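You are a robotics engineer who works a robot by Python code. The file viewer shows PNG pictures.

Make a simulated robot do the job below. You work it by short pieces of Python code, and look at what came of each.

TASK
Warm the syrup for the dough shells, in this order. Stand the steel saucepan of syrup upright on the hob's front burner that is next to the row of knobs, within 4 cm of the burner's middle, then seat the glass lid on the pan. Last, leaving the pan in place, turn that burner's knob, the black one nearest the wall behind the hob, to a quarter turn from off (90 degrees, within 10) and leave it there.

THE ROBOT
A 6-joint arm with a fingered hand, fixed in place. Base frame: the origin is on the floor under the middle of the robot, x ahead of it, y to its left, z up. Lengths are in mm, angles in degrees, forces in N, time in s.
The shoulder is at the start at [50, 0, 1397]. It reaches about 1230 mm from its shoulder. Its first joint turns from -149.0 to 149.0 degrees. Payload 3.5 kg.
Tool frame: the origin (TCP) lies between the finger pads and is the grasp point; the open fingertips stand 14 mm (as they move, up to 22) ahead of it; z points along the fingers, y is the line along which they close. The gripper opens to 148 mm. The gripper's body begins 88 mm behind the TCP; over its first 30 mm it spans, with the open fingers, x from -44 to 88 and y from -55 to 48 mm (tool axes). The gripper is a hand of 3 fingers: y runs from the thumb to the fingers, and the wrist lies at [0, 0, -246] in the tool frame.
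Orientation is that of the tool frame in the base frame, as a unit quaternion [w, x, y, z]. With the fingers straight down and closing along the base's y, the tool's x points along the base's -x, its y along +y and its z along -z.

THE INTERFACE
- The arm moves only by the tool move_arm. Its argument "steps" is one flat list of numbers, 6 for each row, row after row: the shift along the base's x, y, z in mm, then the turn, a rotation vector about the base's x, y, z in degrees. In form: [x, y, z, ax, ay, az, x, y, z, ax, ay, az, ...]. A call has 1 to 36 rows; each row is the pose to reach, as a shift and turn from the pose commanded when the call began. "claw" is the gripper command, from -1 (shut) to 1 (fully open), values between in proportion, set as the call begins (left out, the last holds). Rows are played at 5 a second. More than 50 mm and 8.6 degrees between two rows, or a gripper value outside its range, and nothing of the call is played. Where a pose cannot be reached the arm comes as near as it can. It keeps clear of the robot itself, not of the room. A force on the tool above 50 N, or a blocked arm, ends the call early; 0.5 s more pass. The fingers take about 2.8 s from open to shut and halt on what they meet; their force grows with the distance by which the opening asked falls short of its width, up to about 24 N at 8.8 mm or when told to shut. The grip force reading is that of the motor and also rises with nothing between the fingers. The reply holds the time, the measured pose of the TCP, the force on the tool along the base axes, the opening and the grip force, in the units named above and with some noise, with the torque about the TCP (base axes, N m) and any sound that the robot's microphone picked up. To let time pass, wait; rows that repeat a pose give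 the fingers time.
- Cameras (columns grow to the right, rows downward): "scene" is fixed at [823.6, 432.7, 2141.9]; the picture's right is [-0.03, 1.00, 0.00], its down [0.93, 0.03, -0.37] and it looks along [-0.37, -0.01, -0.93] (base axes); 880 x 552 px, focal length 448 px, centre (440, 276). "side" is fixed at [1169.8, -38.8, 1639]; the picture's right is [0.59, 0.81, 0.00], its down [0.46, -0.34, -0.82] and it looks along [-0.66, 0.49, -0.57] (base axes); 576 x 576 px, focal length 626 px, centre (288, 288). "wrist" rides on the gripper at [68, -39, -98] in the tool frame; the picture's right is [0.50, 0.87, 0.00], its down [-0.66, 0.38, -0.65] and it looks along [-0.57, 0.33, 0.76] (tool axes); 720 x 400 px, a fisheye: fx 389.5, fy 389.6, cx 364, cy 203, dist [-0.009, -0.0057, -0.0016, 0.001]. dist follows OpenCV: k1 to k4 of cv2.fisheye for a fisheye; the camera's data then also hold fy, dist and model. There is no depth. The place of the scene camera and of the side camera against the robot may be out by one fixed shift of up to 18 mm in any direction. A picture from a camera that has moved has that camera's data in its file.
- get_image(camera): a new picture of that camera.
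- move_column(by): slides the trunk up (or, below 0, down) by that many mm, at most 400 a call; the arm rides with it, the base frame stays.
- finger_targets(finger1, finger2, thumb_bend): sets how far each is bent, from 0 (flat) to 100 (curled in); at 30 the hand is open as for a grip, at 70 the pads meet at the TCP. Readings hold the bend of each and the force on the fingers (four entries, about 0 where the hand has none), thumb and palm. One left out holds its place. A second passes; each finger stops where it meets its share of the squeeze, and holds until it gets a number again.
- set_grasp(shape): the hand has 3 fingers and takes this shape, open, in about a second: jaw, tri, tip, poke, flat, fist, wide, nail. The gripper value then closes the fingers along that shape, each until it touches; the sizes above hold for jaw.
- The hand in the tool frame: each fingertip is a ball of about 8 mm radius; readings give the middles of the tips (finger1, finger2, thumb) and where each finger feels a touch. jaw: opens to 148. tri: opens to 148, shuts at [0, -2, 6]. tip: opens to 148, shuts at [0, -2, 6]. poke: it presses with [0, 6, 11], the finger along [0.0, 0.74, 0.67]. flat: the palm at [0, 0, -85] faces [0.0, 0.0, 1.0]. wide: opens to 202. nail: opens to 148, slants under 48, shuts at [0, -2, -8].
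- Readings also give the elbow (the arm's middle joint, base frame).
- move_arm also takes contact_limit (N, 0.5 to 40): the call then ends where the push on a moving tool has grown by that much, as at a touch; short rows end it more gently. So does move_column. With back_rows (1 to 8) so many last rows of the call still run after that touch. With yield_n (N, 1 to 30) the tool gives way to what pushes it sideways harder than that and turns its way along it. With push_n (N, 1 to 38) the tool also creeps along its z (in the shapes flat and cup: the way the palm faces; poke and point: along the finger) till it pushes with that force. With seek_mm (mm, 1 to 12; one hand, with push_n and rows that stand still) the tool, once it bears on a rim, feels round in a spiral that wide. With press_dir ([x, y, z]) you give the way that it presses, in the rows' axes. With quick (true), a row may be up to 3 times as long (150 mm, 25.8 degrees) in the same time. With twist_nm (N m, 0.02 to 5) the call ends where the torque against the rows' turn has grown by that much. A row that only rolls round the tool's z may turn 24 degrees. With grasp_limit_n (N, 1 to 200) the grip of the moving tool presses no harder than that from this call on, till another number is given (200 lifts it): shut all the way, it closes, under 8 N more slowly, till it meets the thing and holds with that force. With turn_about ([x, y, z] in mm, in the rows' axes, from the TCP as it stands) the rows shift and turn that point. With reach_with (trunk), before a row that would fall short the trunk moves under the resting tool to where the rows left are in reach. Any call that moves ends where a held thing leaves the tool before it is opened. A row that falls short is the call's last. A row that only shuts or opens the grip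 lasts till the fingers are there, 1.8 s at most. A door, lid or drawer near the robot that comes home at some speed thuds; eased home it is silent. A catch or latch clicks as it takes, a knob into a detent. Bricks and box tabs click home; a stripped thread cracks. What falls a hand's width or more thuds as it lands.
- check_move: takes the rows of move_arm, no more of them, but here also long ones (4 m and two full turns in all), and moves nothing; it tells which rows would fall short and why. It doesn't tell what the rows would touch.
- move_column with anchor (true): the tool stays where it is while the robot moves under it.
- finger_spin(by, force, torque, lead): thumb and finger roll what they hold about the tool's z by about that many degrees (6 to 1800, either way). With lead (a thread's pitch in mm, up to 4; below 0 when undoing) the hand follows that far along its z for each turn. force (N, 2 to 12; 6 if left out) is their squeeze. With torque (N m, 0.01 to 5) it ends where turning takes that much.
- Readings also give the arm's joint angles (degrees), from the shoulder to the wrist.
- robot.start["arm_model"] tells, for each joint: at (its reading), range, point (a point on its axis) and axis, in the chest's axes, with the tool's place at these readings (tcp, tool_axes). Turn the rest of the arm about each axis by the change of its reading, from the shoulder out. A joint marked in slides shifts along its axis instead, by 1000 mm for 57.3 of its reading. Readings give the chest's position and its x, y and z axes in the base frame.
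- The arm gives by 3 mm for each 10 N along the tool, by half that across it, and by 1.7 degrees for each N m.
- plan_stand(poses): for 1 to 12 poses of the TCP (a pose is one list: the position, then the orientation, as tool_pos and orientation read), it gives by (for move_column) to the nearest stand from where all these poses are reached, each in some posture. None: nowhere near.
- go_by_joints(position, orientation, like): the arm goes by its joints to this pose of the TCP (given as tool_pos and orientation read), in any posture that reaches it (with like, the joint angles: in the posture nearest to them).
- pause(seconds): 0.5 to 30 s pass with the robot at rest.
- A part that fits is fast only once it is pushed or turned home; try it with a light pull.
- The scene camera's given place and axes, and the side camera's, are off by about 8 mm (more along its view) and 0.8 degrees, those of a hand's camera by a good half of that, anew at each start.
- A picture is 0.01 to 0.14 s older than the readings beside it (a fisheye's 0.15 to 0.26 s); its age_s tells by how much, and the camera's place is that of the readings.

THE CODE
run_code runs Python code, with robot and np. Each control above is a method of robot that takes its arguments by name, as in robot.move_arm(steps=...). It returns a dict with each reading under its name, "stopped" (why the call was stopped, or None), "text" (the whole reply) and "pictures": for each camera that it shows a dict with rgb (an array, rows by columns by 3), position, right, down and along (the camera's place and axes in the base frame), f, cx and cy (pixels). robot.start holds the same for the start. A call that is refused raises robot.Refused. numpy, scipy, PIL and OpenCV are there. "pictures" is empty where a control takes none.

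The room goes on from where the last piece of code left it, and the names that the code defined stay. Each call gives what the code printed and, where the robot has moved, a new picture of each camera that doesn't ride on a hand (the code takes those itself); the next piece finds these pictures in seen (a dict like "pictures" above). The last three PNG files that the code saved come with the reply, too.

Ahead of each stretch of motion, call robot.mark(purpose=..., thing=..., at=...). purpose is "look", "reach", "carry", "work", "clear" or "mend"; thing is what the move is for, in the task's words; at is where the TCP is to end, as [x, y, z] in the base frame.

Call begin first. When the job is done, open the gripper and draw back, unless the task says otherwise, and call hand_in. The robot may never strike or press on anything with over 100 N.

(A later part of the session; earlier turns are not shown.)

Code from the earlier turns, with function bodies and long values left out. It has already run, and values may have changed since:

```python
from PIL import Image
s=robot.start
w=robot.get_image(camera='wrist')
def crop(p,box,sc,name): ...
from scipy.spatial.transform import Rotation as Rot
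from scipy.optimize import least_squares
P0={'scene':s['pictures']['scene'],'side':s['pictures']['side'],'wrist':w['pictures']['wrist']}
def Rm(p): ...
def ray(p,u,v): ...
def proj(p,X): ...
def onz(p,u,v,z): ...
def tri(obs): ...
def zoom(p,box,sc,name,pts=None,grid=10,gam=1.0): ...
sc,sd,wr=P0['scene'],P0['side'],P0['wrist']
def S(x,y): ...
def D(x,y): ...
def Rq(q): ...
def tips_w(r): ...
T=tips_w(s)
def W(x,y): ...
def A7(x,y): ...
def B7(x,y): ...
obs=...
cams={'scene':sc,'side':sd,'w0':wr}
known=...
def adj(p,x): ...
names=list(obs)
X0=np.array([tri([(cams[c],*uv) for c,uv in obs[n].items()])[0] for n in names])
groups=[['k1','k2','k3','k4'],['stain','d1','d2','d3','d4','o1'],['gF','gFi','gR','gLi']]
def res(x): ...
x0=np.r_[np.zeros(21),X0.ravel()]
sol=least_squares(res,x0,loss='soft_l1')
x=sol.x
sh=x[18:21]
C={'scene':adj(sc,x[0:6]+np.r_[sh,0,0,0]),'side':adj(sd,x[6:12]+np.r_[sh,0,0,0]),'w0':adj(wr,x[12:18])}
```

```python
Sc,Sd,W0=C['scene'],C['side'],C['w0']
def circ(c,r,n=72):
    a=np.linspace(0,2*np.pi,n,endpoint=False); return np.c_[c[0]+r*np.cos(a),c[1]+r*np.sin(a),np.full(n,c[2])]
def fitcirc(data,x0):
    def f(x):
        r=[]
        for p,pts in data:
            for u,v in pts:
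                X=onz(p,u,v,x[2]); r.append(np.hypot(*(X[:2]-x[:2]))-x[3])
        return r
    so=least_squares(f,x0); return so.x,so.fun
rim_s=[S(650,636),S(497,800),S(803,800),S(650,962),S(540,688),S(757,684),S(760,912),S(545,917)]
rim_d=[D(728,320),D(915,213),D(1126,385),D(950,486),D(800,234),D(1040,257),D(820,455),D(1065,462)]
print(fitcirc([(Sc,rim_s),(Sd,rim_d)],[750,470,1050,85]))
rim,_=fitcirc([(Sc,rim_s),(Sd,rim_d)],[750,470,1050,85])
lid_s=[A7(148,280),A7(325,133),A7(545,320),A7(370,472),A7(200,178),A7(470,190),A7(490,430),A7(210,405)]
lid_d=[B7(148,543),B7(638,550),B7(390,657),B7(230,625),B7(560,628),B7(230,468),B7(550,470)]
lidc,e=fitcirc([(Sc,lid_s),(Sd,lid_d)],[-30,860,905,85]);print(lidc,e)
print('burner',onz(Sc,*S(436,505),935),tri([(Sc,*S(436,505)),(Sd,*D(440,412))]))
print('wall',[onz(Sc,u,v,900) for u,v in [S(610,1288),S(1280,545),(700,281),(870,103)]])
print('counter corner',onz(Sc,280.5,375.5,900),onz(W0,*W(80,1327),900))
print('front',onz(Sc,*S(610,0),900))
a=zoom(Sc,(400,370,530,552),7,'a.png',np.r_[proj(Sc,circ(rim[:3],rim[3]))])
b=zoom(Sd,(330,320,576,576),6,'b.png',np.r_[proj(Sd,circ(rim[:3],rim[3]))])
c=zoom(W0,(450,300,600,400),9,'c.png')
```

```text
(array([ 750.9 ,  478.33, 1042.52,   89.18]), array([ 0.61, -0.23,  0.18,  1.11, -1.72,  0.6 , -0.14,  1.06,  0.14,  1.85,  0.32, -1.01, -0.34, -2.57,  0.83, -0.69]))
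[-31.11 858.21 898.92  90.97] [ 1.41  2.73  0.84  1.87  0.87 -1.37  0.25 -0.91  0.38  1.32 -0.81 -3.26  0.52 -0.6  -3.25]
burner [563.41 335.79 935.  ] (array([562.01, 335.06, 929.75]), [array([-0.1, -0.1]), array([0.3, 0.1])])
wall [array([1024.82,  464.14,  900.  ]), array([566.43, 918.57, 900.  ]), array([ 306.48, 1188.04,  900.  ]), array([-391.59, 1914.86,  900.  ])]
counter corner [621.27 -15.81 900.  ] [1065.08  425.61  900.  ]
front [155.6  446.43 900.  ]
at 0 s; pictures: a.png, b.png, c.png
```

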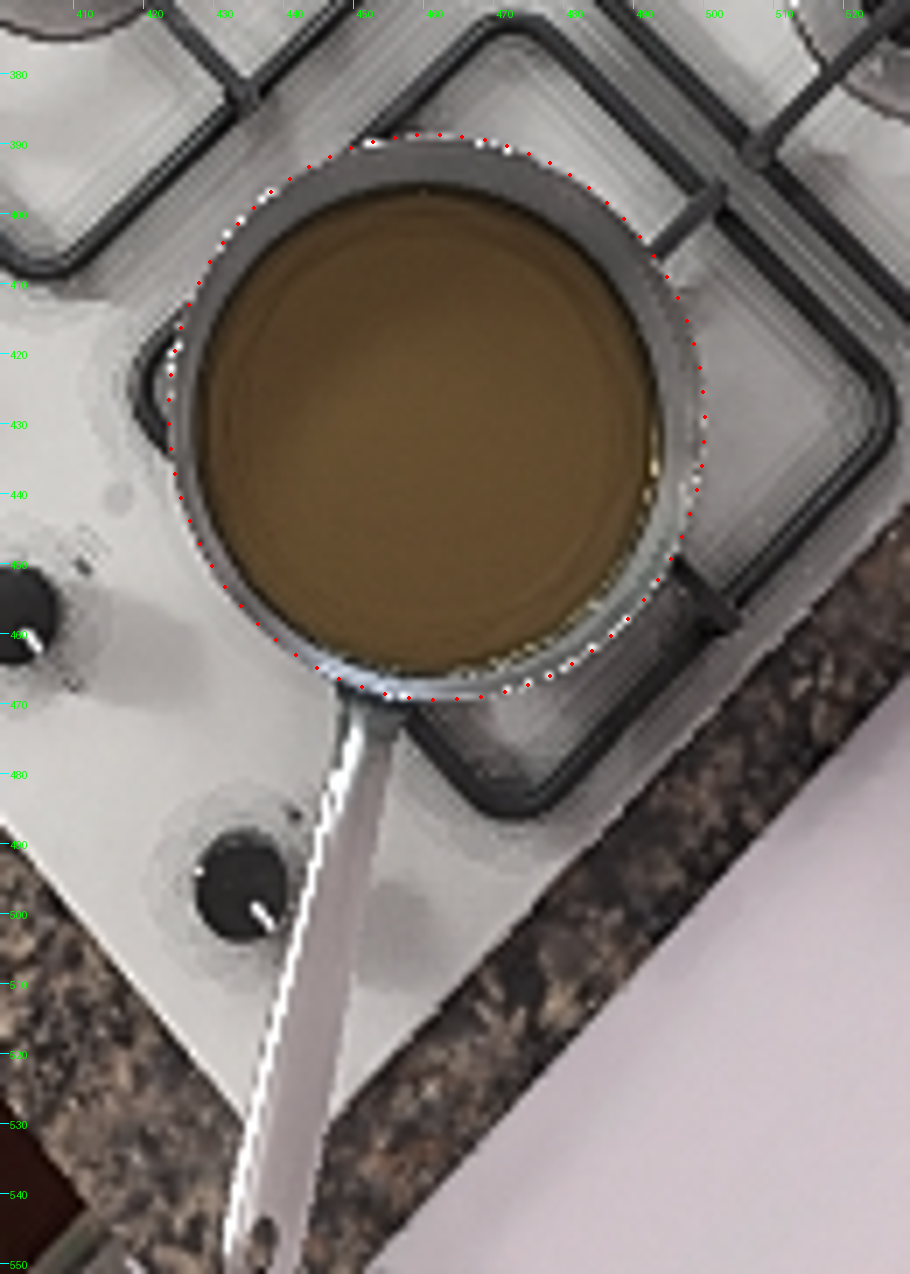

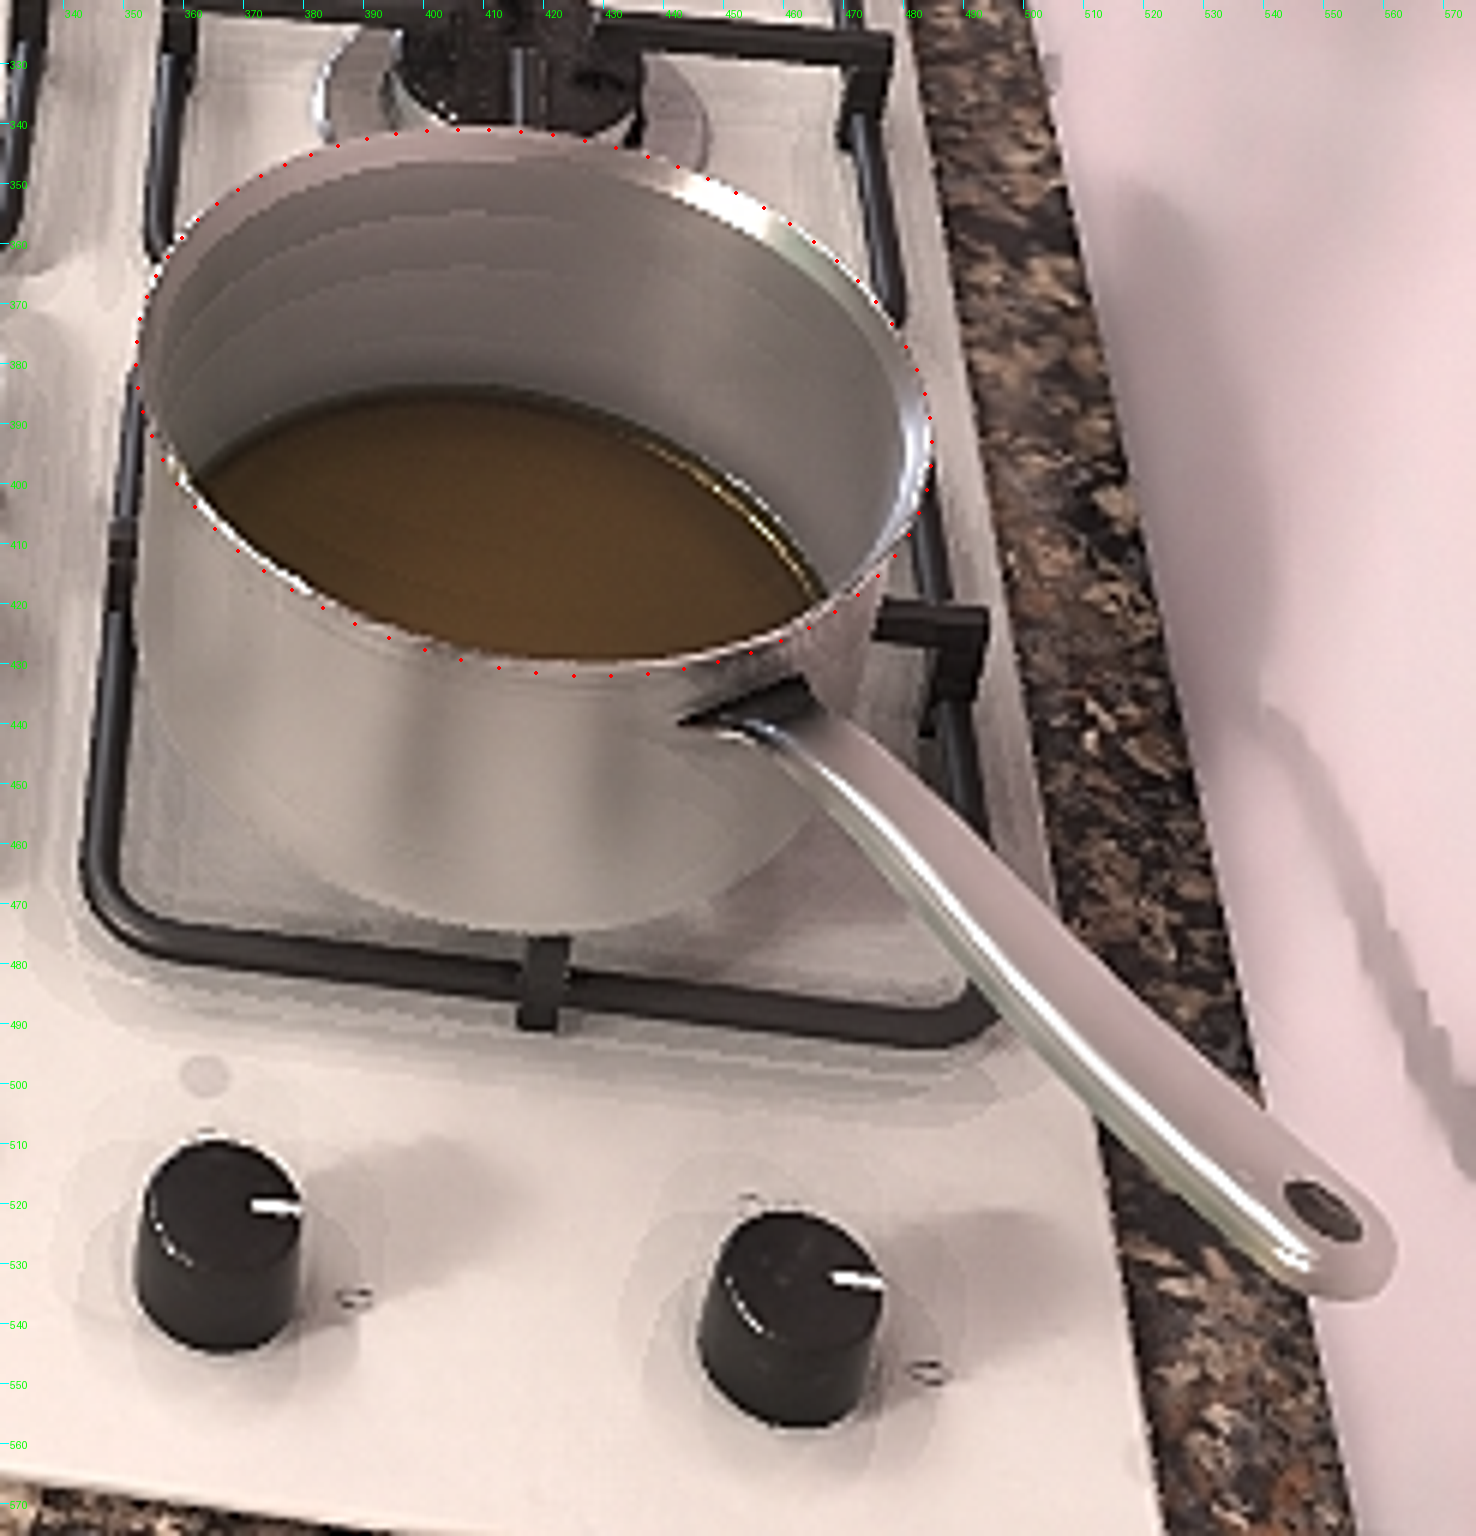

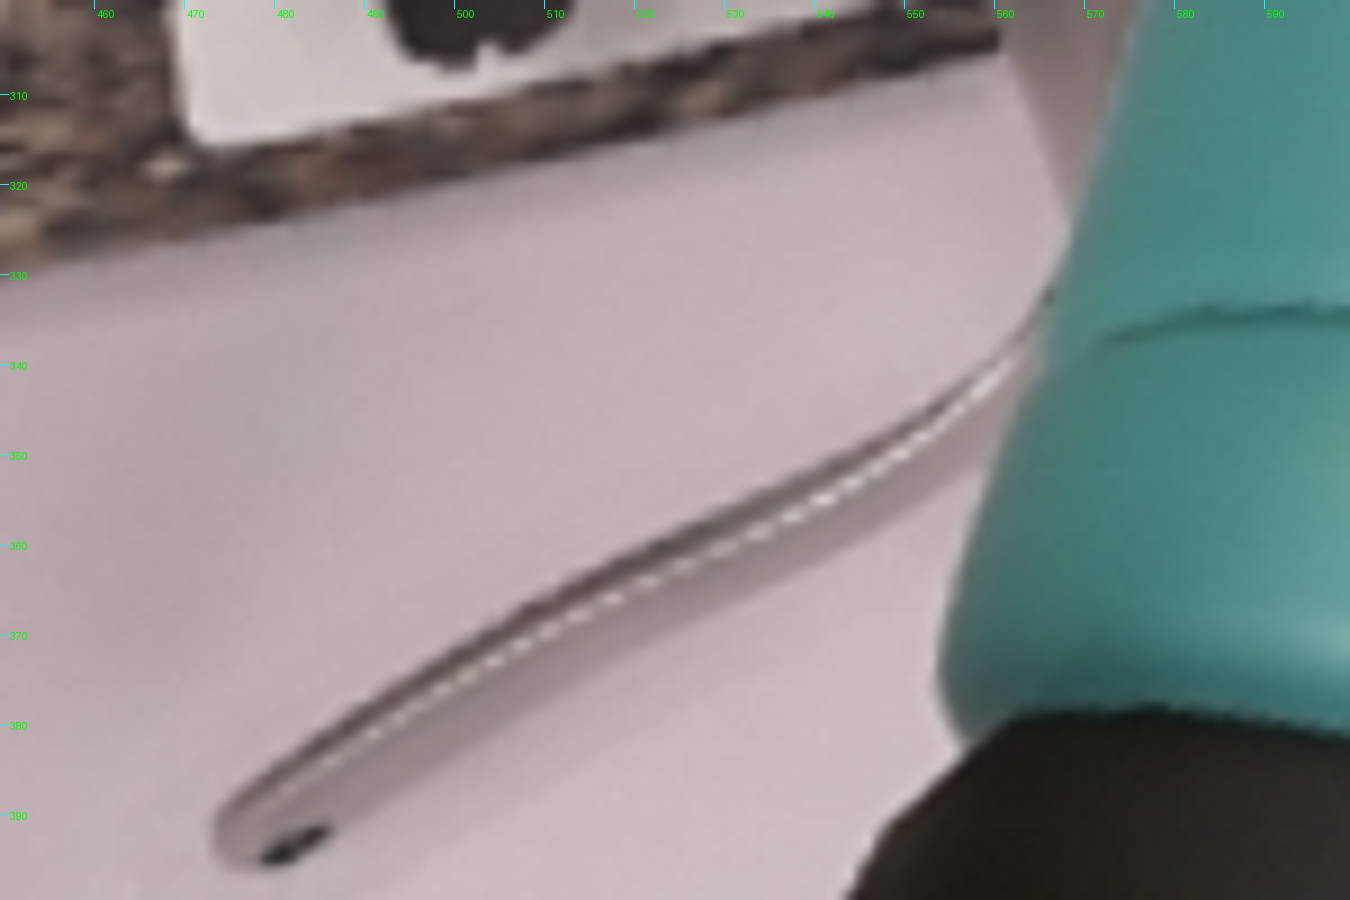

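```python
tp=np.array(s['tool_pos']);Rt=Rq(s['orientation'])
def totool(o,d): return Rt.inv().apply(o-tp),Rt.inv().apply(d)
def inter(rs):
    A=np.zeros((3,3));b=np.zeros(3)
    for o,d in rs:
        M=np.eye(3)-np.outer(d,d); A+=M;b+=M@o
    X=np.linalg.solve(A,b); return X,[np.linalg.norm(np.cross(X-o,d)) for o,d in rs]
m=np.array([-1,1,1])
u1=np.array([np.cos(np.radians(30)),np.sin(np.radians(30)),0]);n1=np.array([u1[1],-u1[0],0])
for nm,a,b in [('PIP',W(888,648),(676/6-.5,340+573/6-.5)),('DIP',W(770,312),(769/6-.5,340+728/6-.5))]:
    r1=totool(*ray(W0,*a)); r2=totool(*ray(Sd,*b)); r2=(r2[0]*m,r2[1]*m)
    X,e=inter([r1,r2]); print(nm,X,e,'r',X@u1,'side',X@n1)
# finger1 outline on its centre plane
def onplane(r,n,off):
    o,d=r; return o+d*(off-o@n)/(d@n)
for nm,uv in [('tipend',W(700,145)),('inner tip',W(594,255)),('inner dip',W(680,420)),('inner mid',W(690,480)),('inner pip',W(735,700)),('inner prox',W(655,1100)),('inner prox base',W(538,1490)),('outer tip',W(870,270)),('outer prox',W(1035,830)),('outer base',W(920,1590))]:
    X=onplane(totool(*ray(W0,*uv)),n1,0); print(nm,round(X@u1,1),round(X[2],1))
# syrup
syr_s=[(400+x/7-.5,370+y/7-.5) for x,y in [(428,187),(193,420),(663,450),(430,678),(260,255),(600,262)]]
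syr_d=[(330+x/6-.5,320+y/6-.5) for x,y in [(200,462),(330,400),(480,385),(650,425),(780,515),(825,585)]]
print(fitcirc([(Sc,syr_s),(Sd,syr_d)],[750,470,980,80]))
# handle profile
pc=rim[:3]; hd=np.array([991.2-pc[0],428.4-pc[1],0]);hd/=np.linalg.norm(hd); hn=np.array([-hd[1],hd[0],0]); print(hd,np.degrees(np.arctan2(hd[1],hd[0])))
for x_,y_ in [(350,720),(395,740),(318,850),(370,850),(277,1000),(345,1000),(250,1100),(328,1100),(225,1230),(305,1230)]:
    X=onz(Sc,400+x_/7-.5,370+y_/7-.5,1040); print('top view',round((X-pc)@hd,1),round((X-pc)@hn,1))
for x_,y_ in [(1050,295),(980,365),(880,425),(700,510),(500,615),(300,745),(215,820),(255,870),(400,795),(600,665),(800,570),(975,470)]:
    X=onplane(ray(W0,450+x_/9-.5,300+y_/9-.5),hn,pc@hn); print('wrist',round((X-pc)@hd,1),round(X[2],1))
```

```text
PIP [ 64.25  24.57 -47.71] [np.float64(0.5759824808690505), np.float64(0.5759824808690313)] r 67.9238156437636 side 10.850058235014398
DIP [ 73.66  30.39 -16.49] [np.float64(0.6390982814758163), np.float64(0.6390982814758214)] r 78.99243857084959 side 10.510226807088594
tipend 97.6 29.5
inner tip 79.3 18.2
inner dip 73.5 -8.3
inner mid 70.7 -15.1
inner pip 63.3 -35.7
inner prox 47.9 -58.6
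inner prox base 36.5 -75.8
outer tip 97.2 -0.3
outer prox 74.4 -53.6
outer base 51.4 -87.1
(array([751.69, 478.7 , 963.02,  83.65]), array([-1.46,  0.17,  0.2 , -0.26, -0.05,  0.74,  1.82, -0.94, -0.7 ,  0.58,  0.63, -0.74]))
[ 0.98 -0.2   0.  ] -11.739239167326602
top view 99.5 -6.6
top view 101.9 8.9
top view 138.8 -7.9
top view 134.9 8.2
top view 183.1 -10.7
top view 178.1 10.0
top view 211.8 -12.4
top view 206.1 11.1
top view 247.5 -11.5
top view 241.8 12.2
wrist 94.4 1019.6
wrist 108.8 1024.7
wrist 127.5 1025.9
wrist 160.8 1024.9
wrist 199.8 1026.6
wrist 241.5 1033.7
wrist 260.3 1040.8
wrist 254.0 1052.5
wrist 224.4 1049.8
wrist 184.1 1042.7
wrist 146.8 1042.6
wrist 114.5 1040.6
at 0 s; pictures: none, as the robot has not moved
```

```python
def show(r):
    print(r['text'] if 'text' in r else r)
show(robot.check_move(steps=[79,435,-40,0,0,0]))
show(robot.check_move(steps=[79,435,-40,0,0,0, 79,435,-125,0,0,0]))
show(robot.check_move(steps=[79,435,-40,0,0,0, -110,292,-125,0,0,0,-110,292,0,0,0,0,-703,815,-100,0,0,0,-703,815,-215,0,0,0]))
q=[0,0,1,0]
show(robot.plan_stand(poses=[[751,478,1030]+q,[562,335,1030]+q]))
show(robot.plan_stand(poses=[[905,418,930]+q]))
show(robot.plan_stand(poses=[[-31,858,935]+q]))
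```

```text
would fall short: row 1 (row 1: the arm can't take that pose from this posture; short by 419.0 mm and 0.0 degrees; no clear posture reaches the last pose from here; with reach_with the robot looks for a place from which the rows are in reach)
fingertips at the last pose, as now bent (base frame): [[680.0, 520.0, 1105.0], [822.0, 520.0, 1105.0], [751.0, 397.0, 1105.0]]
would fall short: row 1, 2 (row 1: the arm can't take that pose from this posture; short by 419.0 mm and 0.0 degrees; no clear posture reaches the last pose from here; with reach_with the robot looks for a place from which the rows are in reach)
fingertips at the last pose, as now bent (base frame): [[680.0, 520.0, 1020.0], [822.0, 520.0, 1020.0], [751.0, 397.0, 1020.0]]
would fall short: row 1, 2, 3, 4, 5 (row 1: the arm can't take that pose from this posture; short by 419.0 mm and 0.0 degrees; no clear posture reaches the last pose from here; with reach_with the robot looks for a place from which the rows are in reach)
fingertips at the last pose, as now bent (base frame): [[-102.0, 900.0, 930.0], [40.0, 900.0, 930.0], [-31.0, 777.0, 930.0]]
by: None
by: None
by: None
at 0 s; pictures: scene, side
```

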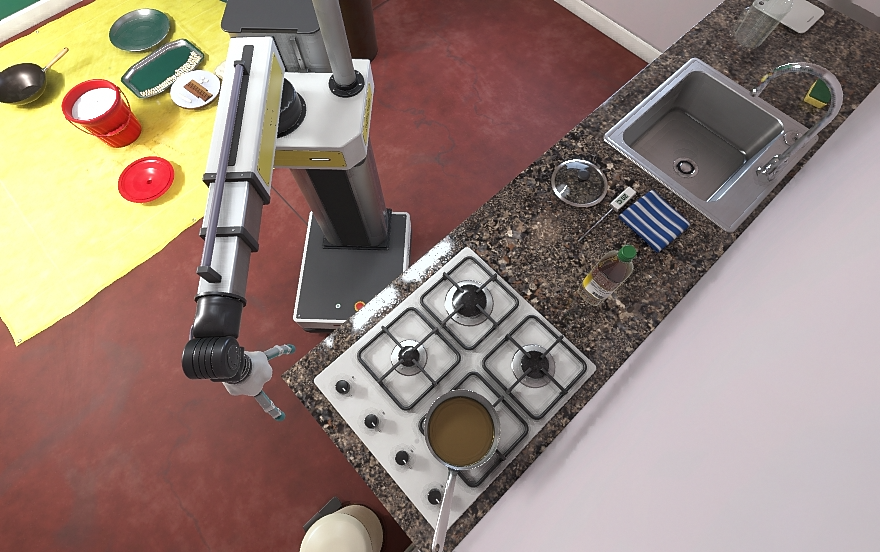

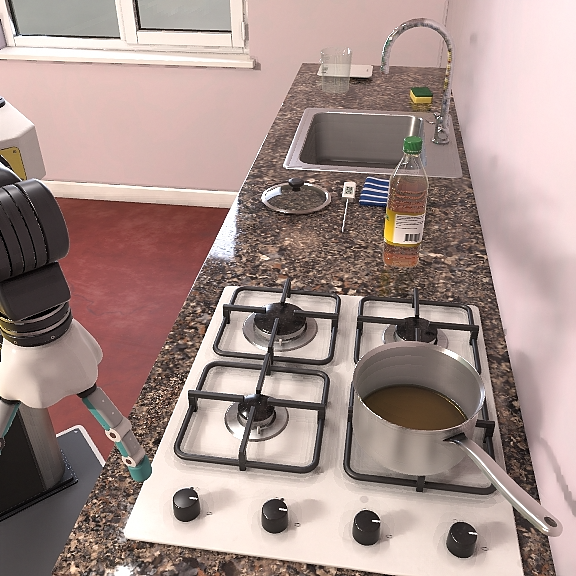

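```python
for st in [[0,0,-10,0,0,0],[0,0,-30,0,0,0],[0,0,-60,0,0,0],[0,0,-150,0,0,0],[0,0,30,0,0,0],[0,50,0,0,0,0],[0,200,0,0,0,0],[79,435,0,0,0,0],[233,375,0,0,0,0],[-703,815,0,0,0,0],[0,0,0,0,0,30],[0,0,0,0,20,0],[0,0,0,20,0,0]]:
    print(st,robot.check_move(steps=st)['text'].split('\n')[0])
print(robot.plan_stand(poses=[[672,43,1150,0,0,1,0]]))
print(robot.plan_stand(poses=[[672,43,1050,0,0,1,0]]))
print(robot.plan_stand(poses=[[751,478,1150,0,0,1,0]]))
```

```text
[0, 0, -10, 0, 0, 0] would fall short: row 1 (row 1: the arm can't take that pose from this posture; short by 10.0 mm and 0.0 degrees; no clear posture reaches the last pose from here; with reach_with the robot looks for a place from which the rows are in reach)
[0, 0, -30, 0, 0, 0] would fall short: row 1 (row 1: the arm can't take that pose from this posture; short by 30.0 mm and 0.0 degrees; no clear posture reaches the last pose from here; with reach_with the robot looks for a place from which the rows are in reach)
[0, 0, -60, 0, 0, 0] would fall short: row 1 (row 1: the arm can't take that pose from this posture; short by 60.0 mm and 0.0 degrees; no clear posture reaches the last pose from here; with reach_with the robot looks for a place from which the rows are in reach)
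[0, 0, -150, 0, 0, 0] would fall short: row 1 (row 1: the arm can't take that pose from this posture; short by 149.0 mm and 0.0 degrees; the last pose is in reach with the trunk moved by -150.0 mm; with reach_with the robot looks for a place from which the rows are in reach)
[0, 0, 30, 0, 0, 0] would fall short: row 1 (row 1: the arm can't take that pose from this posture; short by 30.0 mm and 0.0 degrees; no clear posture reaches the last pose from here; with reach_with the robot looks for a place from which the rows are in reach)
[0, 50, 0, 0, 0, 0] every row is in reach
[0, 200, 0, 0, 0, 0] every row is in reach
[79, 435, 0, 0, 0, 0] every row is in reach
[233, 375, 0, 0, 0, 0] every row is in reach
[-703, 815, 0, 0, 0, 0] would fall short: row 1 (row 1: the arm can't take that pose from this posture; short by 318.0 mm and 0.0 degrees; another posture of the arm reaches the last pose; with reach_with the robot looks for a place from which the rows are in reach)
[0, 0, 0, 0, 0, 30] every row is in reach
[0, 0, 0, 0, 20, 0] would fall short: row 1 (row 1: the arm can't take that pose from this posture; short by 1.0 mm and 14.0 degrees; no clear posture reaches the last pose from here; it does with the tool turned by [0.0, -15.0, 0.0] degrees about the base axes; with reach_with the robot looks for a place from which the rows are in reach)
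[0, 0, 0, 20, 0, 0] would fall short: row 1 (row 1: the arm can't take that pose from this posture; short by 1.0 mm and 14.0 degrees; no clear posture reaches the last pose from here; it does with the tool turned by [-15.0, 0.0, 0.0] degrees about the base axes; with reach_with the robot looks for a place from which the rows are in reach)
{'stopped': None, 'text': 'by: 0.0', 'by': 0.0, 'pictures': {}}
{'stopped': None, 'text': 'by: -100.0', 'by': -100.0, 'pictures': {}}
{'stopped': None, 'text': 'by: 0.0', 'by': 0.0, 'pictures': {}}
at 0 s; pictures: scene, side
```

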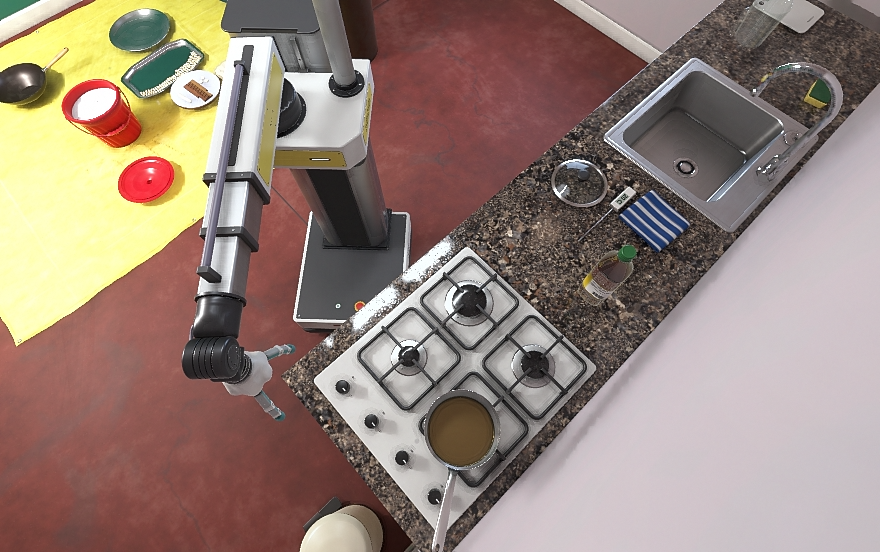

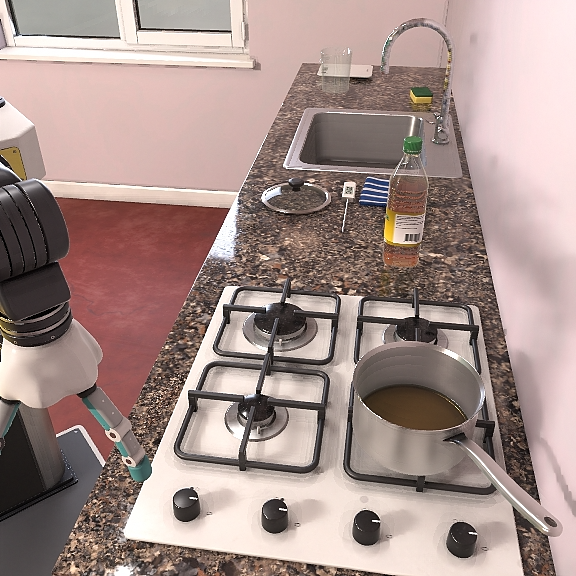

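```python
def line(a,b,n): return [list(np.array(a)+(np.array(b)-np.array(a))*(i+1)/n) for i in range(n)]
rows=line([0]*6,[-110,292,0,0,0,0],6)+line([-110,292,0,0,0,0],[-703,815,0,0,0,0],20)
print(robot.check_move(steps=list(np.ravel(rows)))['text'])
rows=line([0]*6,[-110,292,0,0,0,0],6)+line([-110,292,0,0,0,0],[-803,815,0,0,0,60],20)
print(robot.check_move(steps=list(np.ravel(rows)))['text'])
print(robot.plan_stand(poses=[[-31,858,1150,0,0,1,0]])['text'],robot.plan_stand(poses=[[-31,858,950,0,0,1,0]])['text'],robot.plan_stand(poses=[[905,418,950,0,0,1,0]])['text'])
rows=line([0]*6,[233,375,0,0,0,0],10)+line([233,375,0,0,0,0],[233,375,0,0,0,70],10)
print(robot.check_move(steps=list(np.ravel(rows)))['text'])
rows=line([0]*6,[233,375,0,0,0,0],10)+line([233,375,0,0,0,0],[233,375,0,0,0,140],15)
print(robot.check_move(steps=list(np.ravel(rows)))['text'])
```

```text
would fall short: row 10 (row 10: the arm can't take that pose from this posture; short by 10.0 mm and 0.0 degrees; another posture of the arm reaches the last pose; with reach_with the robot looks for a place from which the rows are in reach)
fingertips at the last pose, as now bent (base frame): [[-102.0, 900.0, 1145.0], [40.0, 900.0, 1145.0], [-31.0, 777.0, 1145.0]]
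would fall short: row 10, 19, 20 (row 10: the arm can't take that pose from this posture; short by 11.0 mm and 1.0 degrees; another posture of the arm reaches the last pose; with reach_with the robot looks for a place from which the rows are in reach)
fingertips at the last pose, as now bent (base frame): [[-202.0, 818.0, 1145.0], [-131.0, 941.0, 1145.0], [-60.0, 818.0, 1145.0]]
by: 0.0 by: -200.0 by: None
every row is in reach
fingertips at the last pose, as now bent (base frame): [[842.0, 366.0, 1145.0], [891.0, 499.0, 1145.0], [982.0, 391.0, 1145.0]]
would fall short: row 22, 23, 24, 25 (row 22: joint 6 at its end (1 is at the shoulder); short by 2.0 mm and 3.0 degrees; another posture of the arm reaches the last pose; with reach_with the robot looks for a place from which the rows are in reach)
fingertips at the last pose, as now bent (base frame): [[933.0, 342.0, 1145.0], [824.0, 433.0, 1145.0], [958.0, 482.0, 1145.0]]
at 0 s; pictures: scene, side
```

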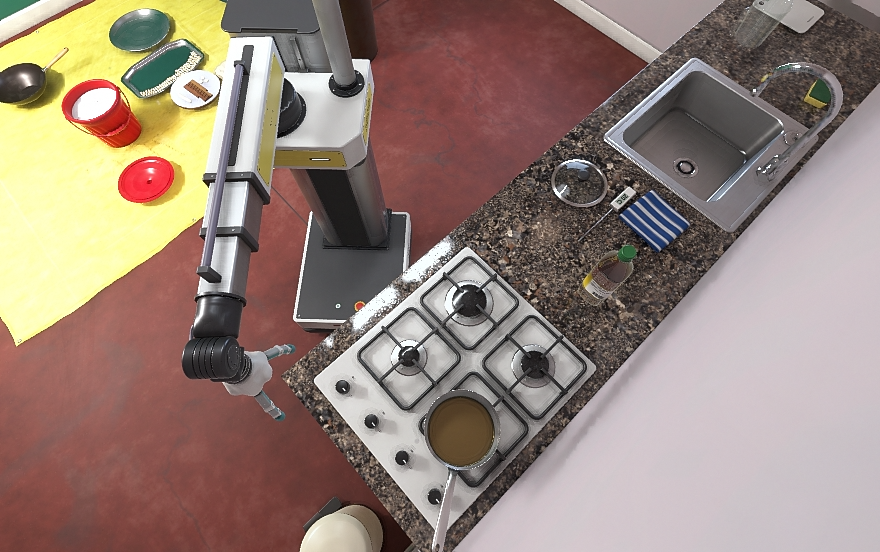

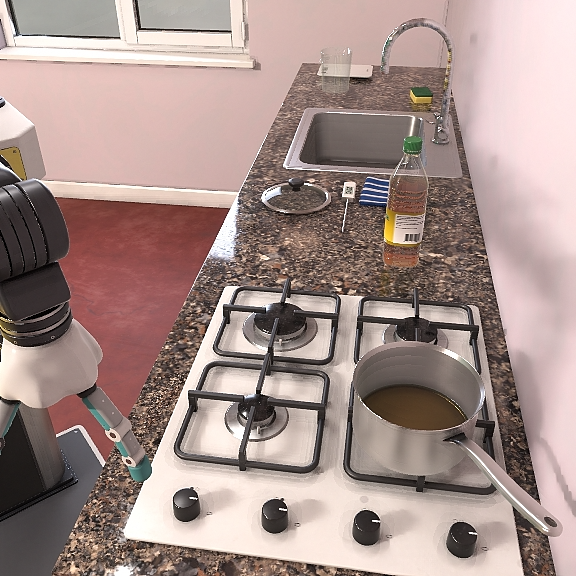

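```python
q=[0,0,1,0]
for p in [[905,418,1150],[905,418,1100],[905,418,1000],[905,418,950],[880,400,950],[850,400,950],[751,478,1050],[562,335,1050],[443,440,1150],[443,440,1050]]:
    print(p,robot.plan_stand(poses=[p+q])['text'])
for mid in [[-110,292],[-80,320],[-50,350]]:
  for n in (20,28):
    rows=line([0]*6,mid+[0,0,0,0],7)+line(mid+[0,0,0,0],[-703,815,0,0,0,0],n)
    print(mid,n,robot.check_move(steps=list(np.ravel(rows)))['text'].split('\n')[0])
```

```text
[905, 418, 1150] by: None
[905, 418, 1100] by: None
[905, 418, 1000] by: None
[905, 418, 950] by: None
[880, 400, 950] by: -200.0
[850, 400, 950] by: -200.0
[751, 478, 1050] by: -100.0
[562, 335, 1050] by: -100.0
[443, 440, 1150] by: 0.0
[443, 440, 1050] by: -100.0
[-110, 292] 20 would fall short: row 16 (row 16: the arm can't take that pose from this posture; short by 10.0 mm and 0.0 degrees; another posture of the arm reaches the last pose; with reach_with the robot looks for a place from which the rows are in reach)
[-110, 292] 28 every row is in reach
[-80, 320] 20 would fall short: row 16 (row 16: the arm can't take that pose from this posture; short by 10.0 mm and 0.0 degrees; another posture of the arm reaches the last pose; with reach_with the robot looks for a place from which the rows are in reach)
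[-80, 320] 28 every row is in reach
[-50, 350] 20 every row is in reach
[-50, 350] 28 every row is in reach
at 0 s; pictures: scene, side
```

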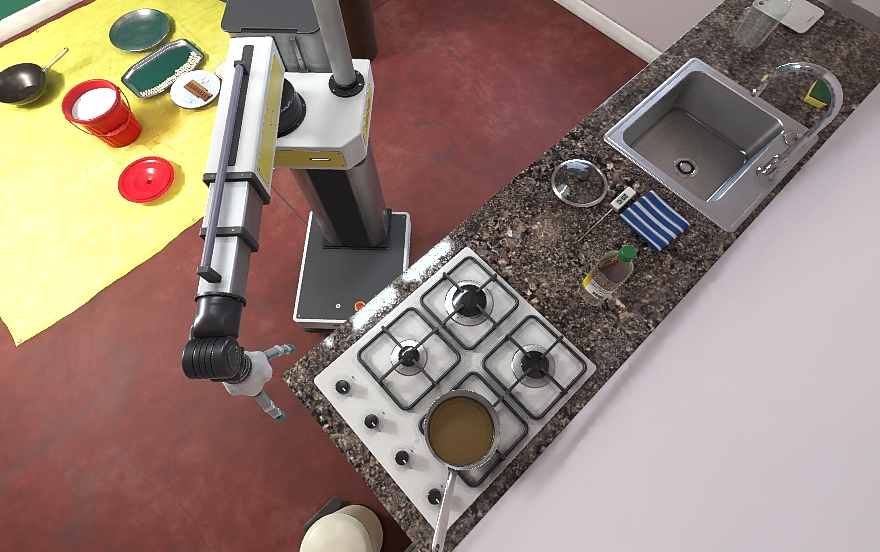

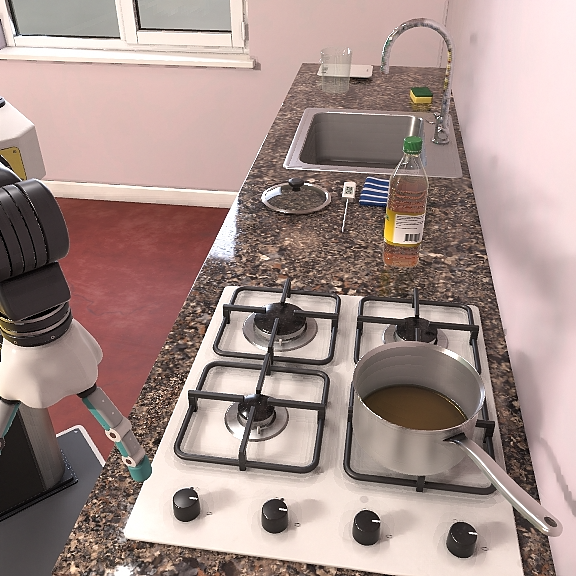

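```python
def ease(d,vmax=36,amax=7,nmin=2):
    d=np.array(d,float); L=np.linalg.norm(d[:3]); A=np.linalg.norm(d[3:])
    n=nmin
    while True:
        k=min(3,n//2); v=np.ones(n)
        for i in range(k): v[i]=v[-1-i]=(i+1)/(k+1)
        v/=v.sum()
        if v.max()*L<=vmax and v.max()*A<=amax: break
        n+=1
    return [list(d*t) for t in np.cumsum(v)]
def flat(rows): return [float(v) for v in np.ravel(rows)]
def yaw(r): 
    R=Rq(r['orientation'])*Rq([0,0,1,0]).inv(); return np.degrees(R.as_rotvec())
def brief(r):
    print('t',r.get('time'),'stop',r['stopped'],'pos',r['tool_pos'],'rot',yaw(r),'F',r['contact_force'],'M',r['ft_torque'],'w',r['width'],'gf',r['grasp_force'])
    print('  bend',r['bend'],'ff',r['finger forces'],'tips',r['fingertips'],'j',r['joint angles'])
    extra=[k for k in r if k not in s and k not in('pictures',)]
    for k in extra: print('  ',k,r[k])
def wimg():
    return robot.get_image(camera='wrist')['pictures']['wrist']
robot.mark(purpose='reach',thing='steel saucepan of syrup',at=[751,478,1030])
r=robot.set_grasp(shape='wide'); brief(r)
rows=ease([751-672.3,478-43.1,0,0,0,18])
r=robot.move_arm(steps=flat(rows)); print(r['text'])
robot.pause(seconds=0.5) if False else None
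import time; time.sleep(0.3)
w1=wimg(); r1=r
zoom(w1,(0,0,720,400),2,'a.png',proj(w1,circ(rim[:3],rim[3])),grid=40)
```

```text
t 0.9 stop None pos [672.3, 43.1, 1150.4] rot [0.   0.11 0.  ] F [-0.2, 0.1, 0.7] M [0.0, -0.04, 0.01] w 201.9 gf 0.0
  bend [5.0, 5.0, 0.0] ff [0.1, 0.1, 0.0, 0.0, 0.1, 0.0] tips [[95.1, 55.0, -11.7], [-94.8, 55.1, -11.4], [-0.5, -108.7, -14.0]] j [-4.0, 0.0, 5.2, 5.3, 0.0, -90.0, -86.0]
time: 4.7
tool_pos: [750.9, 480.5, 1151.8]
orientation: [0.0, -0.156, 0.988, -0.002]
contact_force: [-0.4, 0.1, -0.5]
ft_torque: [-0.03, 0.02, 0.02]
width: 201.9
grasp_force: 0.1
shape: wide
bend: [4.0, 4.0, 0.0]
finger forces: [0.0, 0.1, 0.0, 0.0, 0.0, 0.1]
fingertips: [[95.5, 54.9, -12.2], [-94.9, 55.0, -12.4], [-0.5, -108.7, -14.0]]
joint angles: [-34.4, 0.0, 11.7, 11.7, -0.1, -90.1, -73.5]
elbow: [666.4, 423.8, 1396.9]
joints allow a turn about the tool's z of: [240.0, -90.0]
trunk travel left (down, up): [-912.0, 58.0]
chest position: [-1.2, 0.7, 1396.1]
chest axes: [[1.0, 0.0, 0.0], [0.0, 1.0, -0.0002], [0.0, 0.0002, 1.0]]
at 5 s; pictures: scene, side, a.png
```

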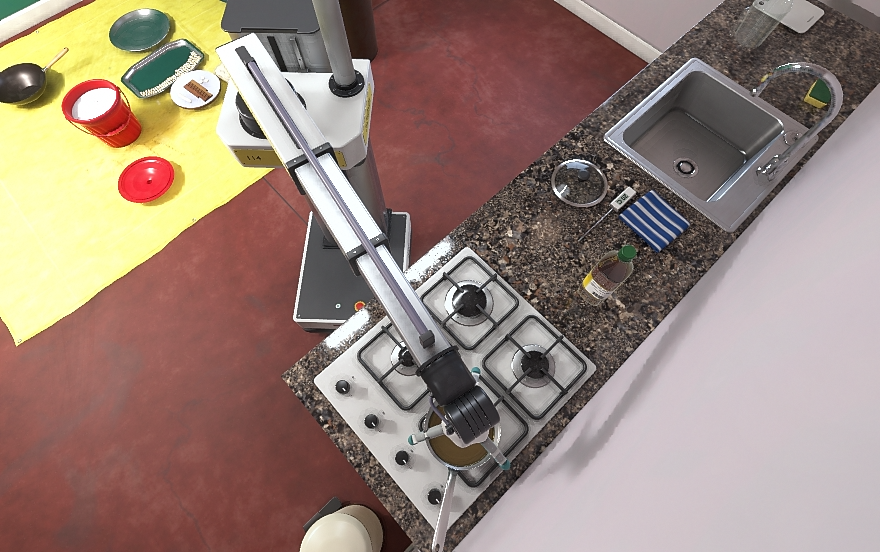

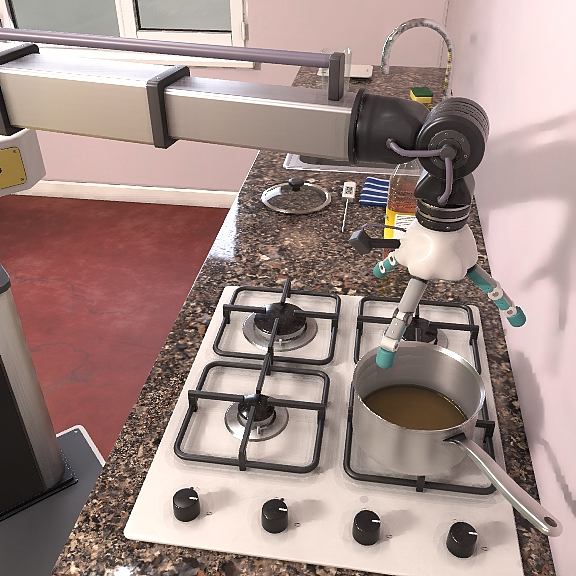

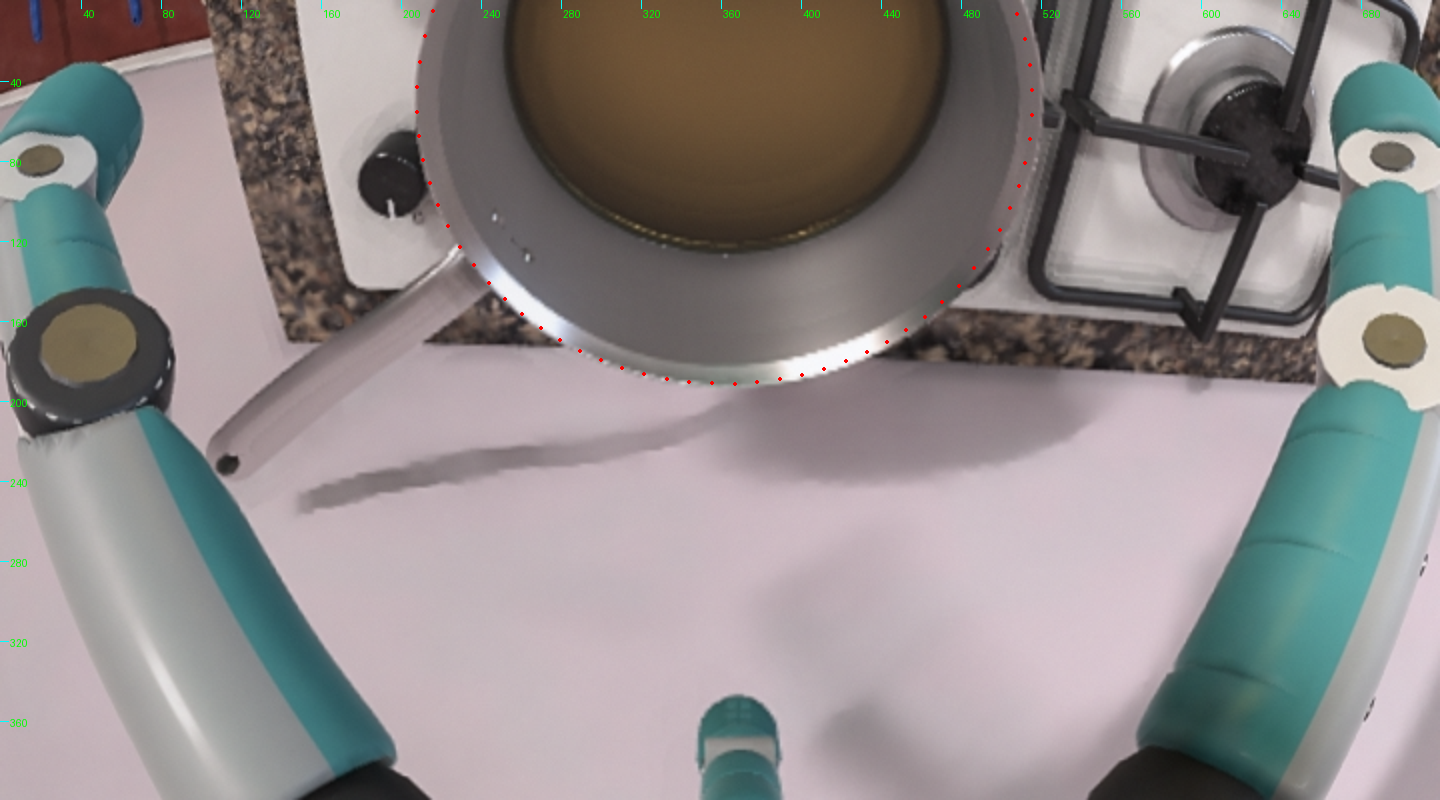

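```python
seen1={k:v for k,v in seen.items()}
def recam(p,ref):
    q=dict(ref); q['rgb']=p['rgb']; return q
T1=tips_w(r1)
zoom(recam(seen['side'],Sd),(340,220,540,380),7,'a.png',proj(Sd,T1))
zoom(recam(seen['scene'],Sc),(395,355,525,485),8,'b.png',proj(Sc,T1))
zoom(w1,(90,0,720,260),3,'c.png',None,grid=20)
print(T1,proj(Sd,T1),proj(Sc,T1))
```

```text
[[ 643.12  503.35 1163.84]
 [ 824.23  562.11 1163.92]
 [ 784.86  377.3  1166.23]] [[383.17 268.18]
 [518.67 315.71]
 [388.94 356.46]] [[476.45 372.53]
 [505.61 463.89]
 [415.01 440.12]]
at 5 s; pictures: a.png, b.png, c.png
```

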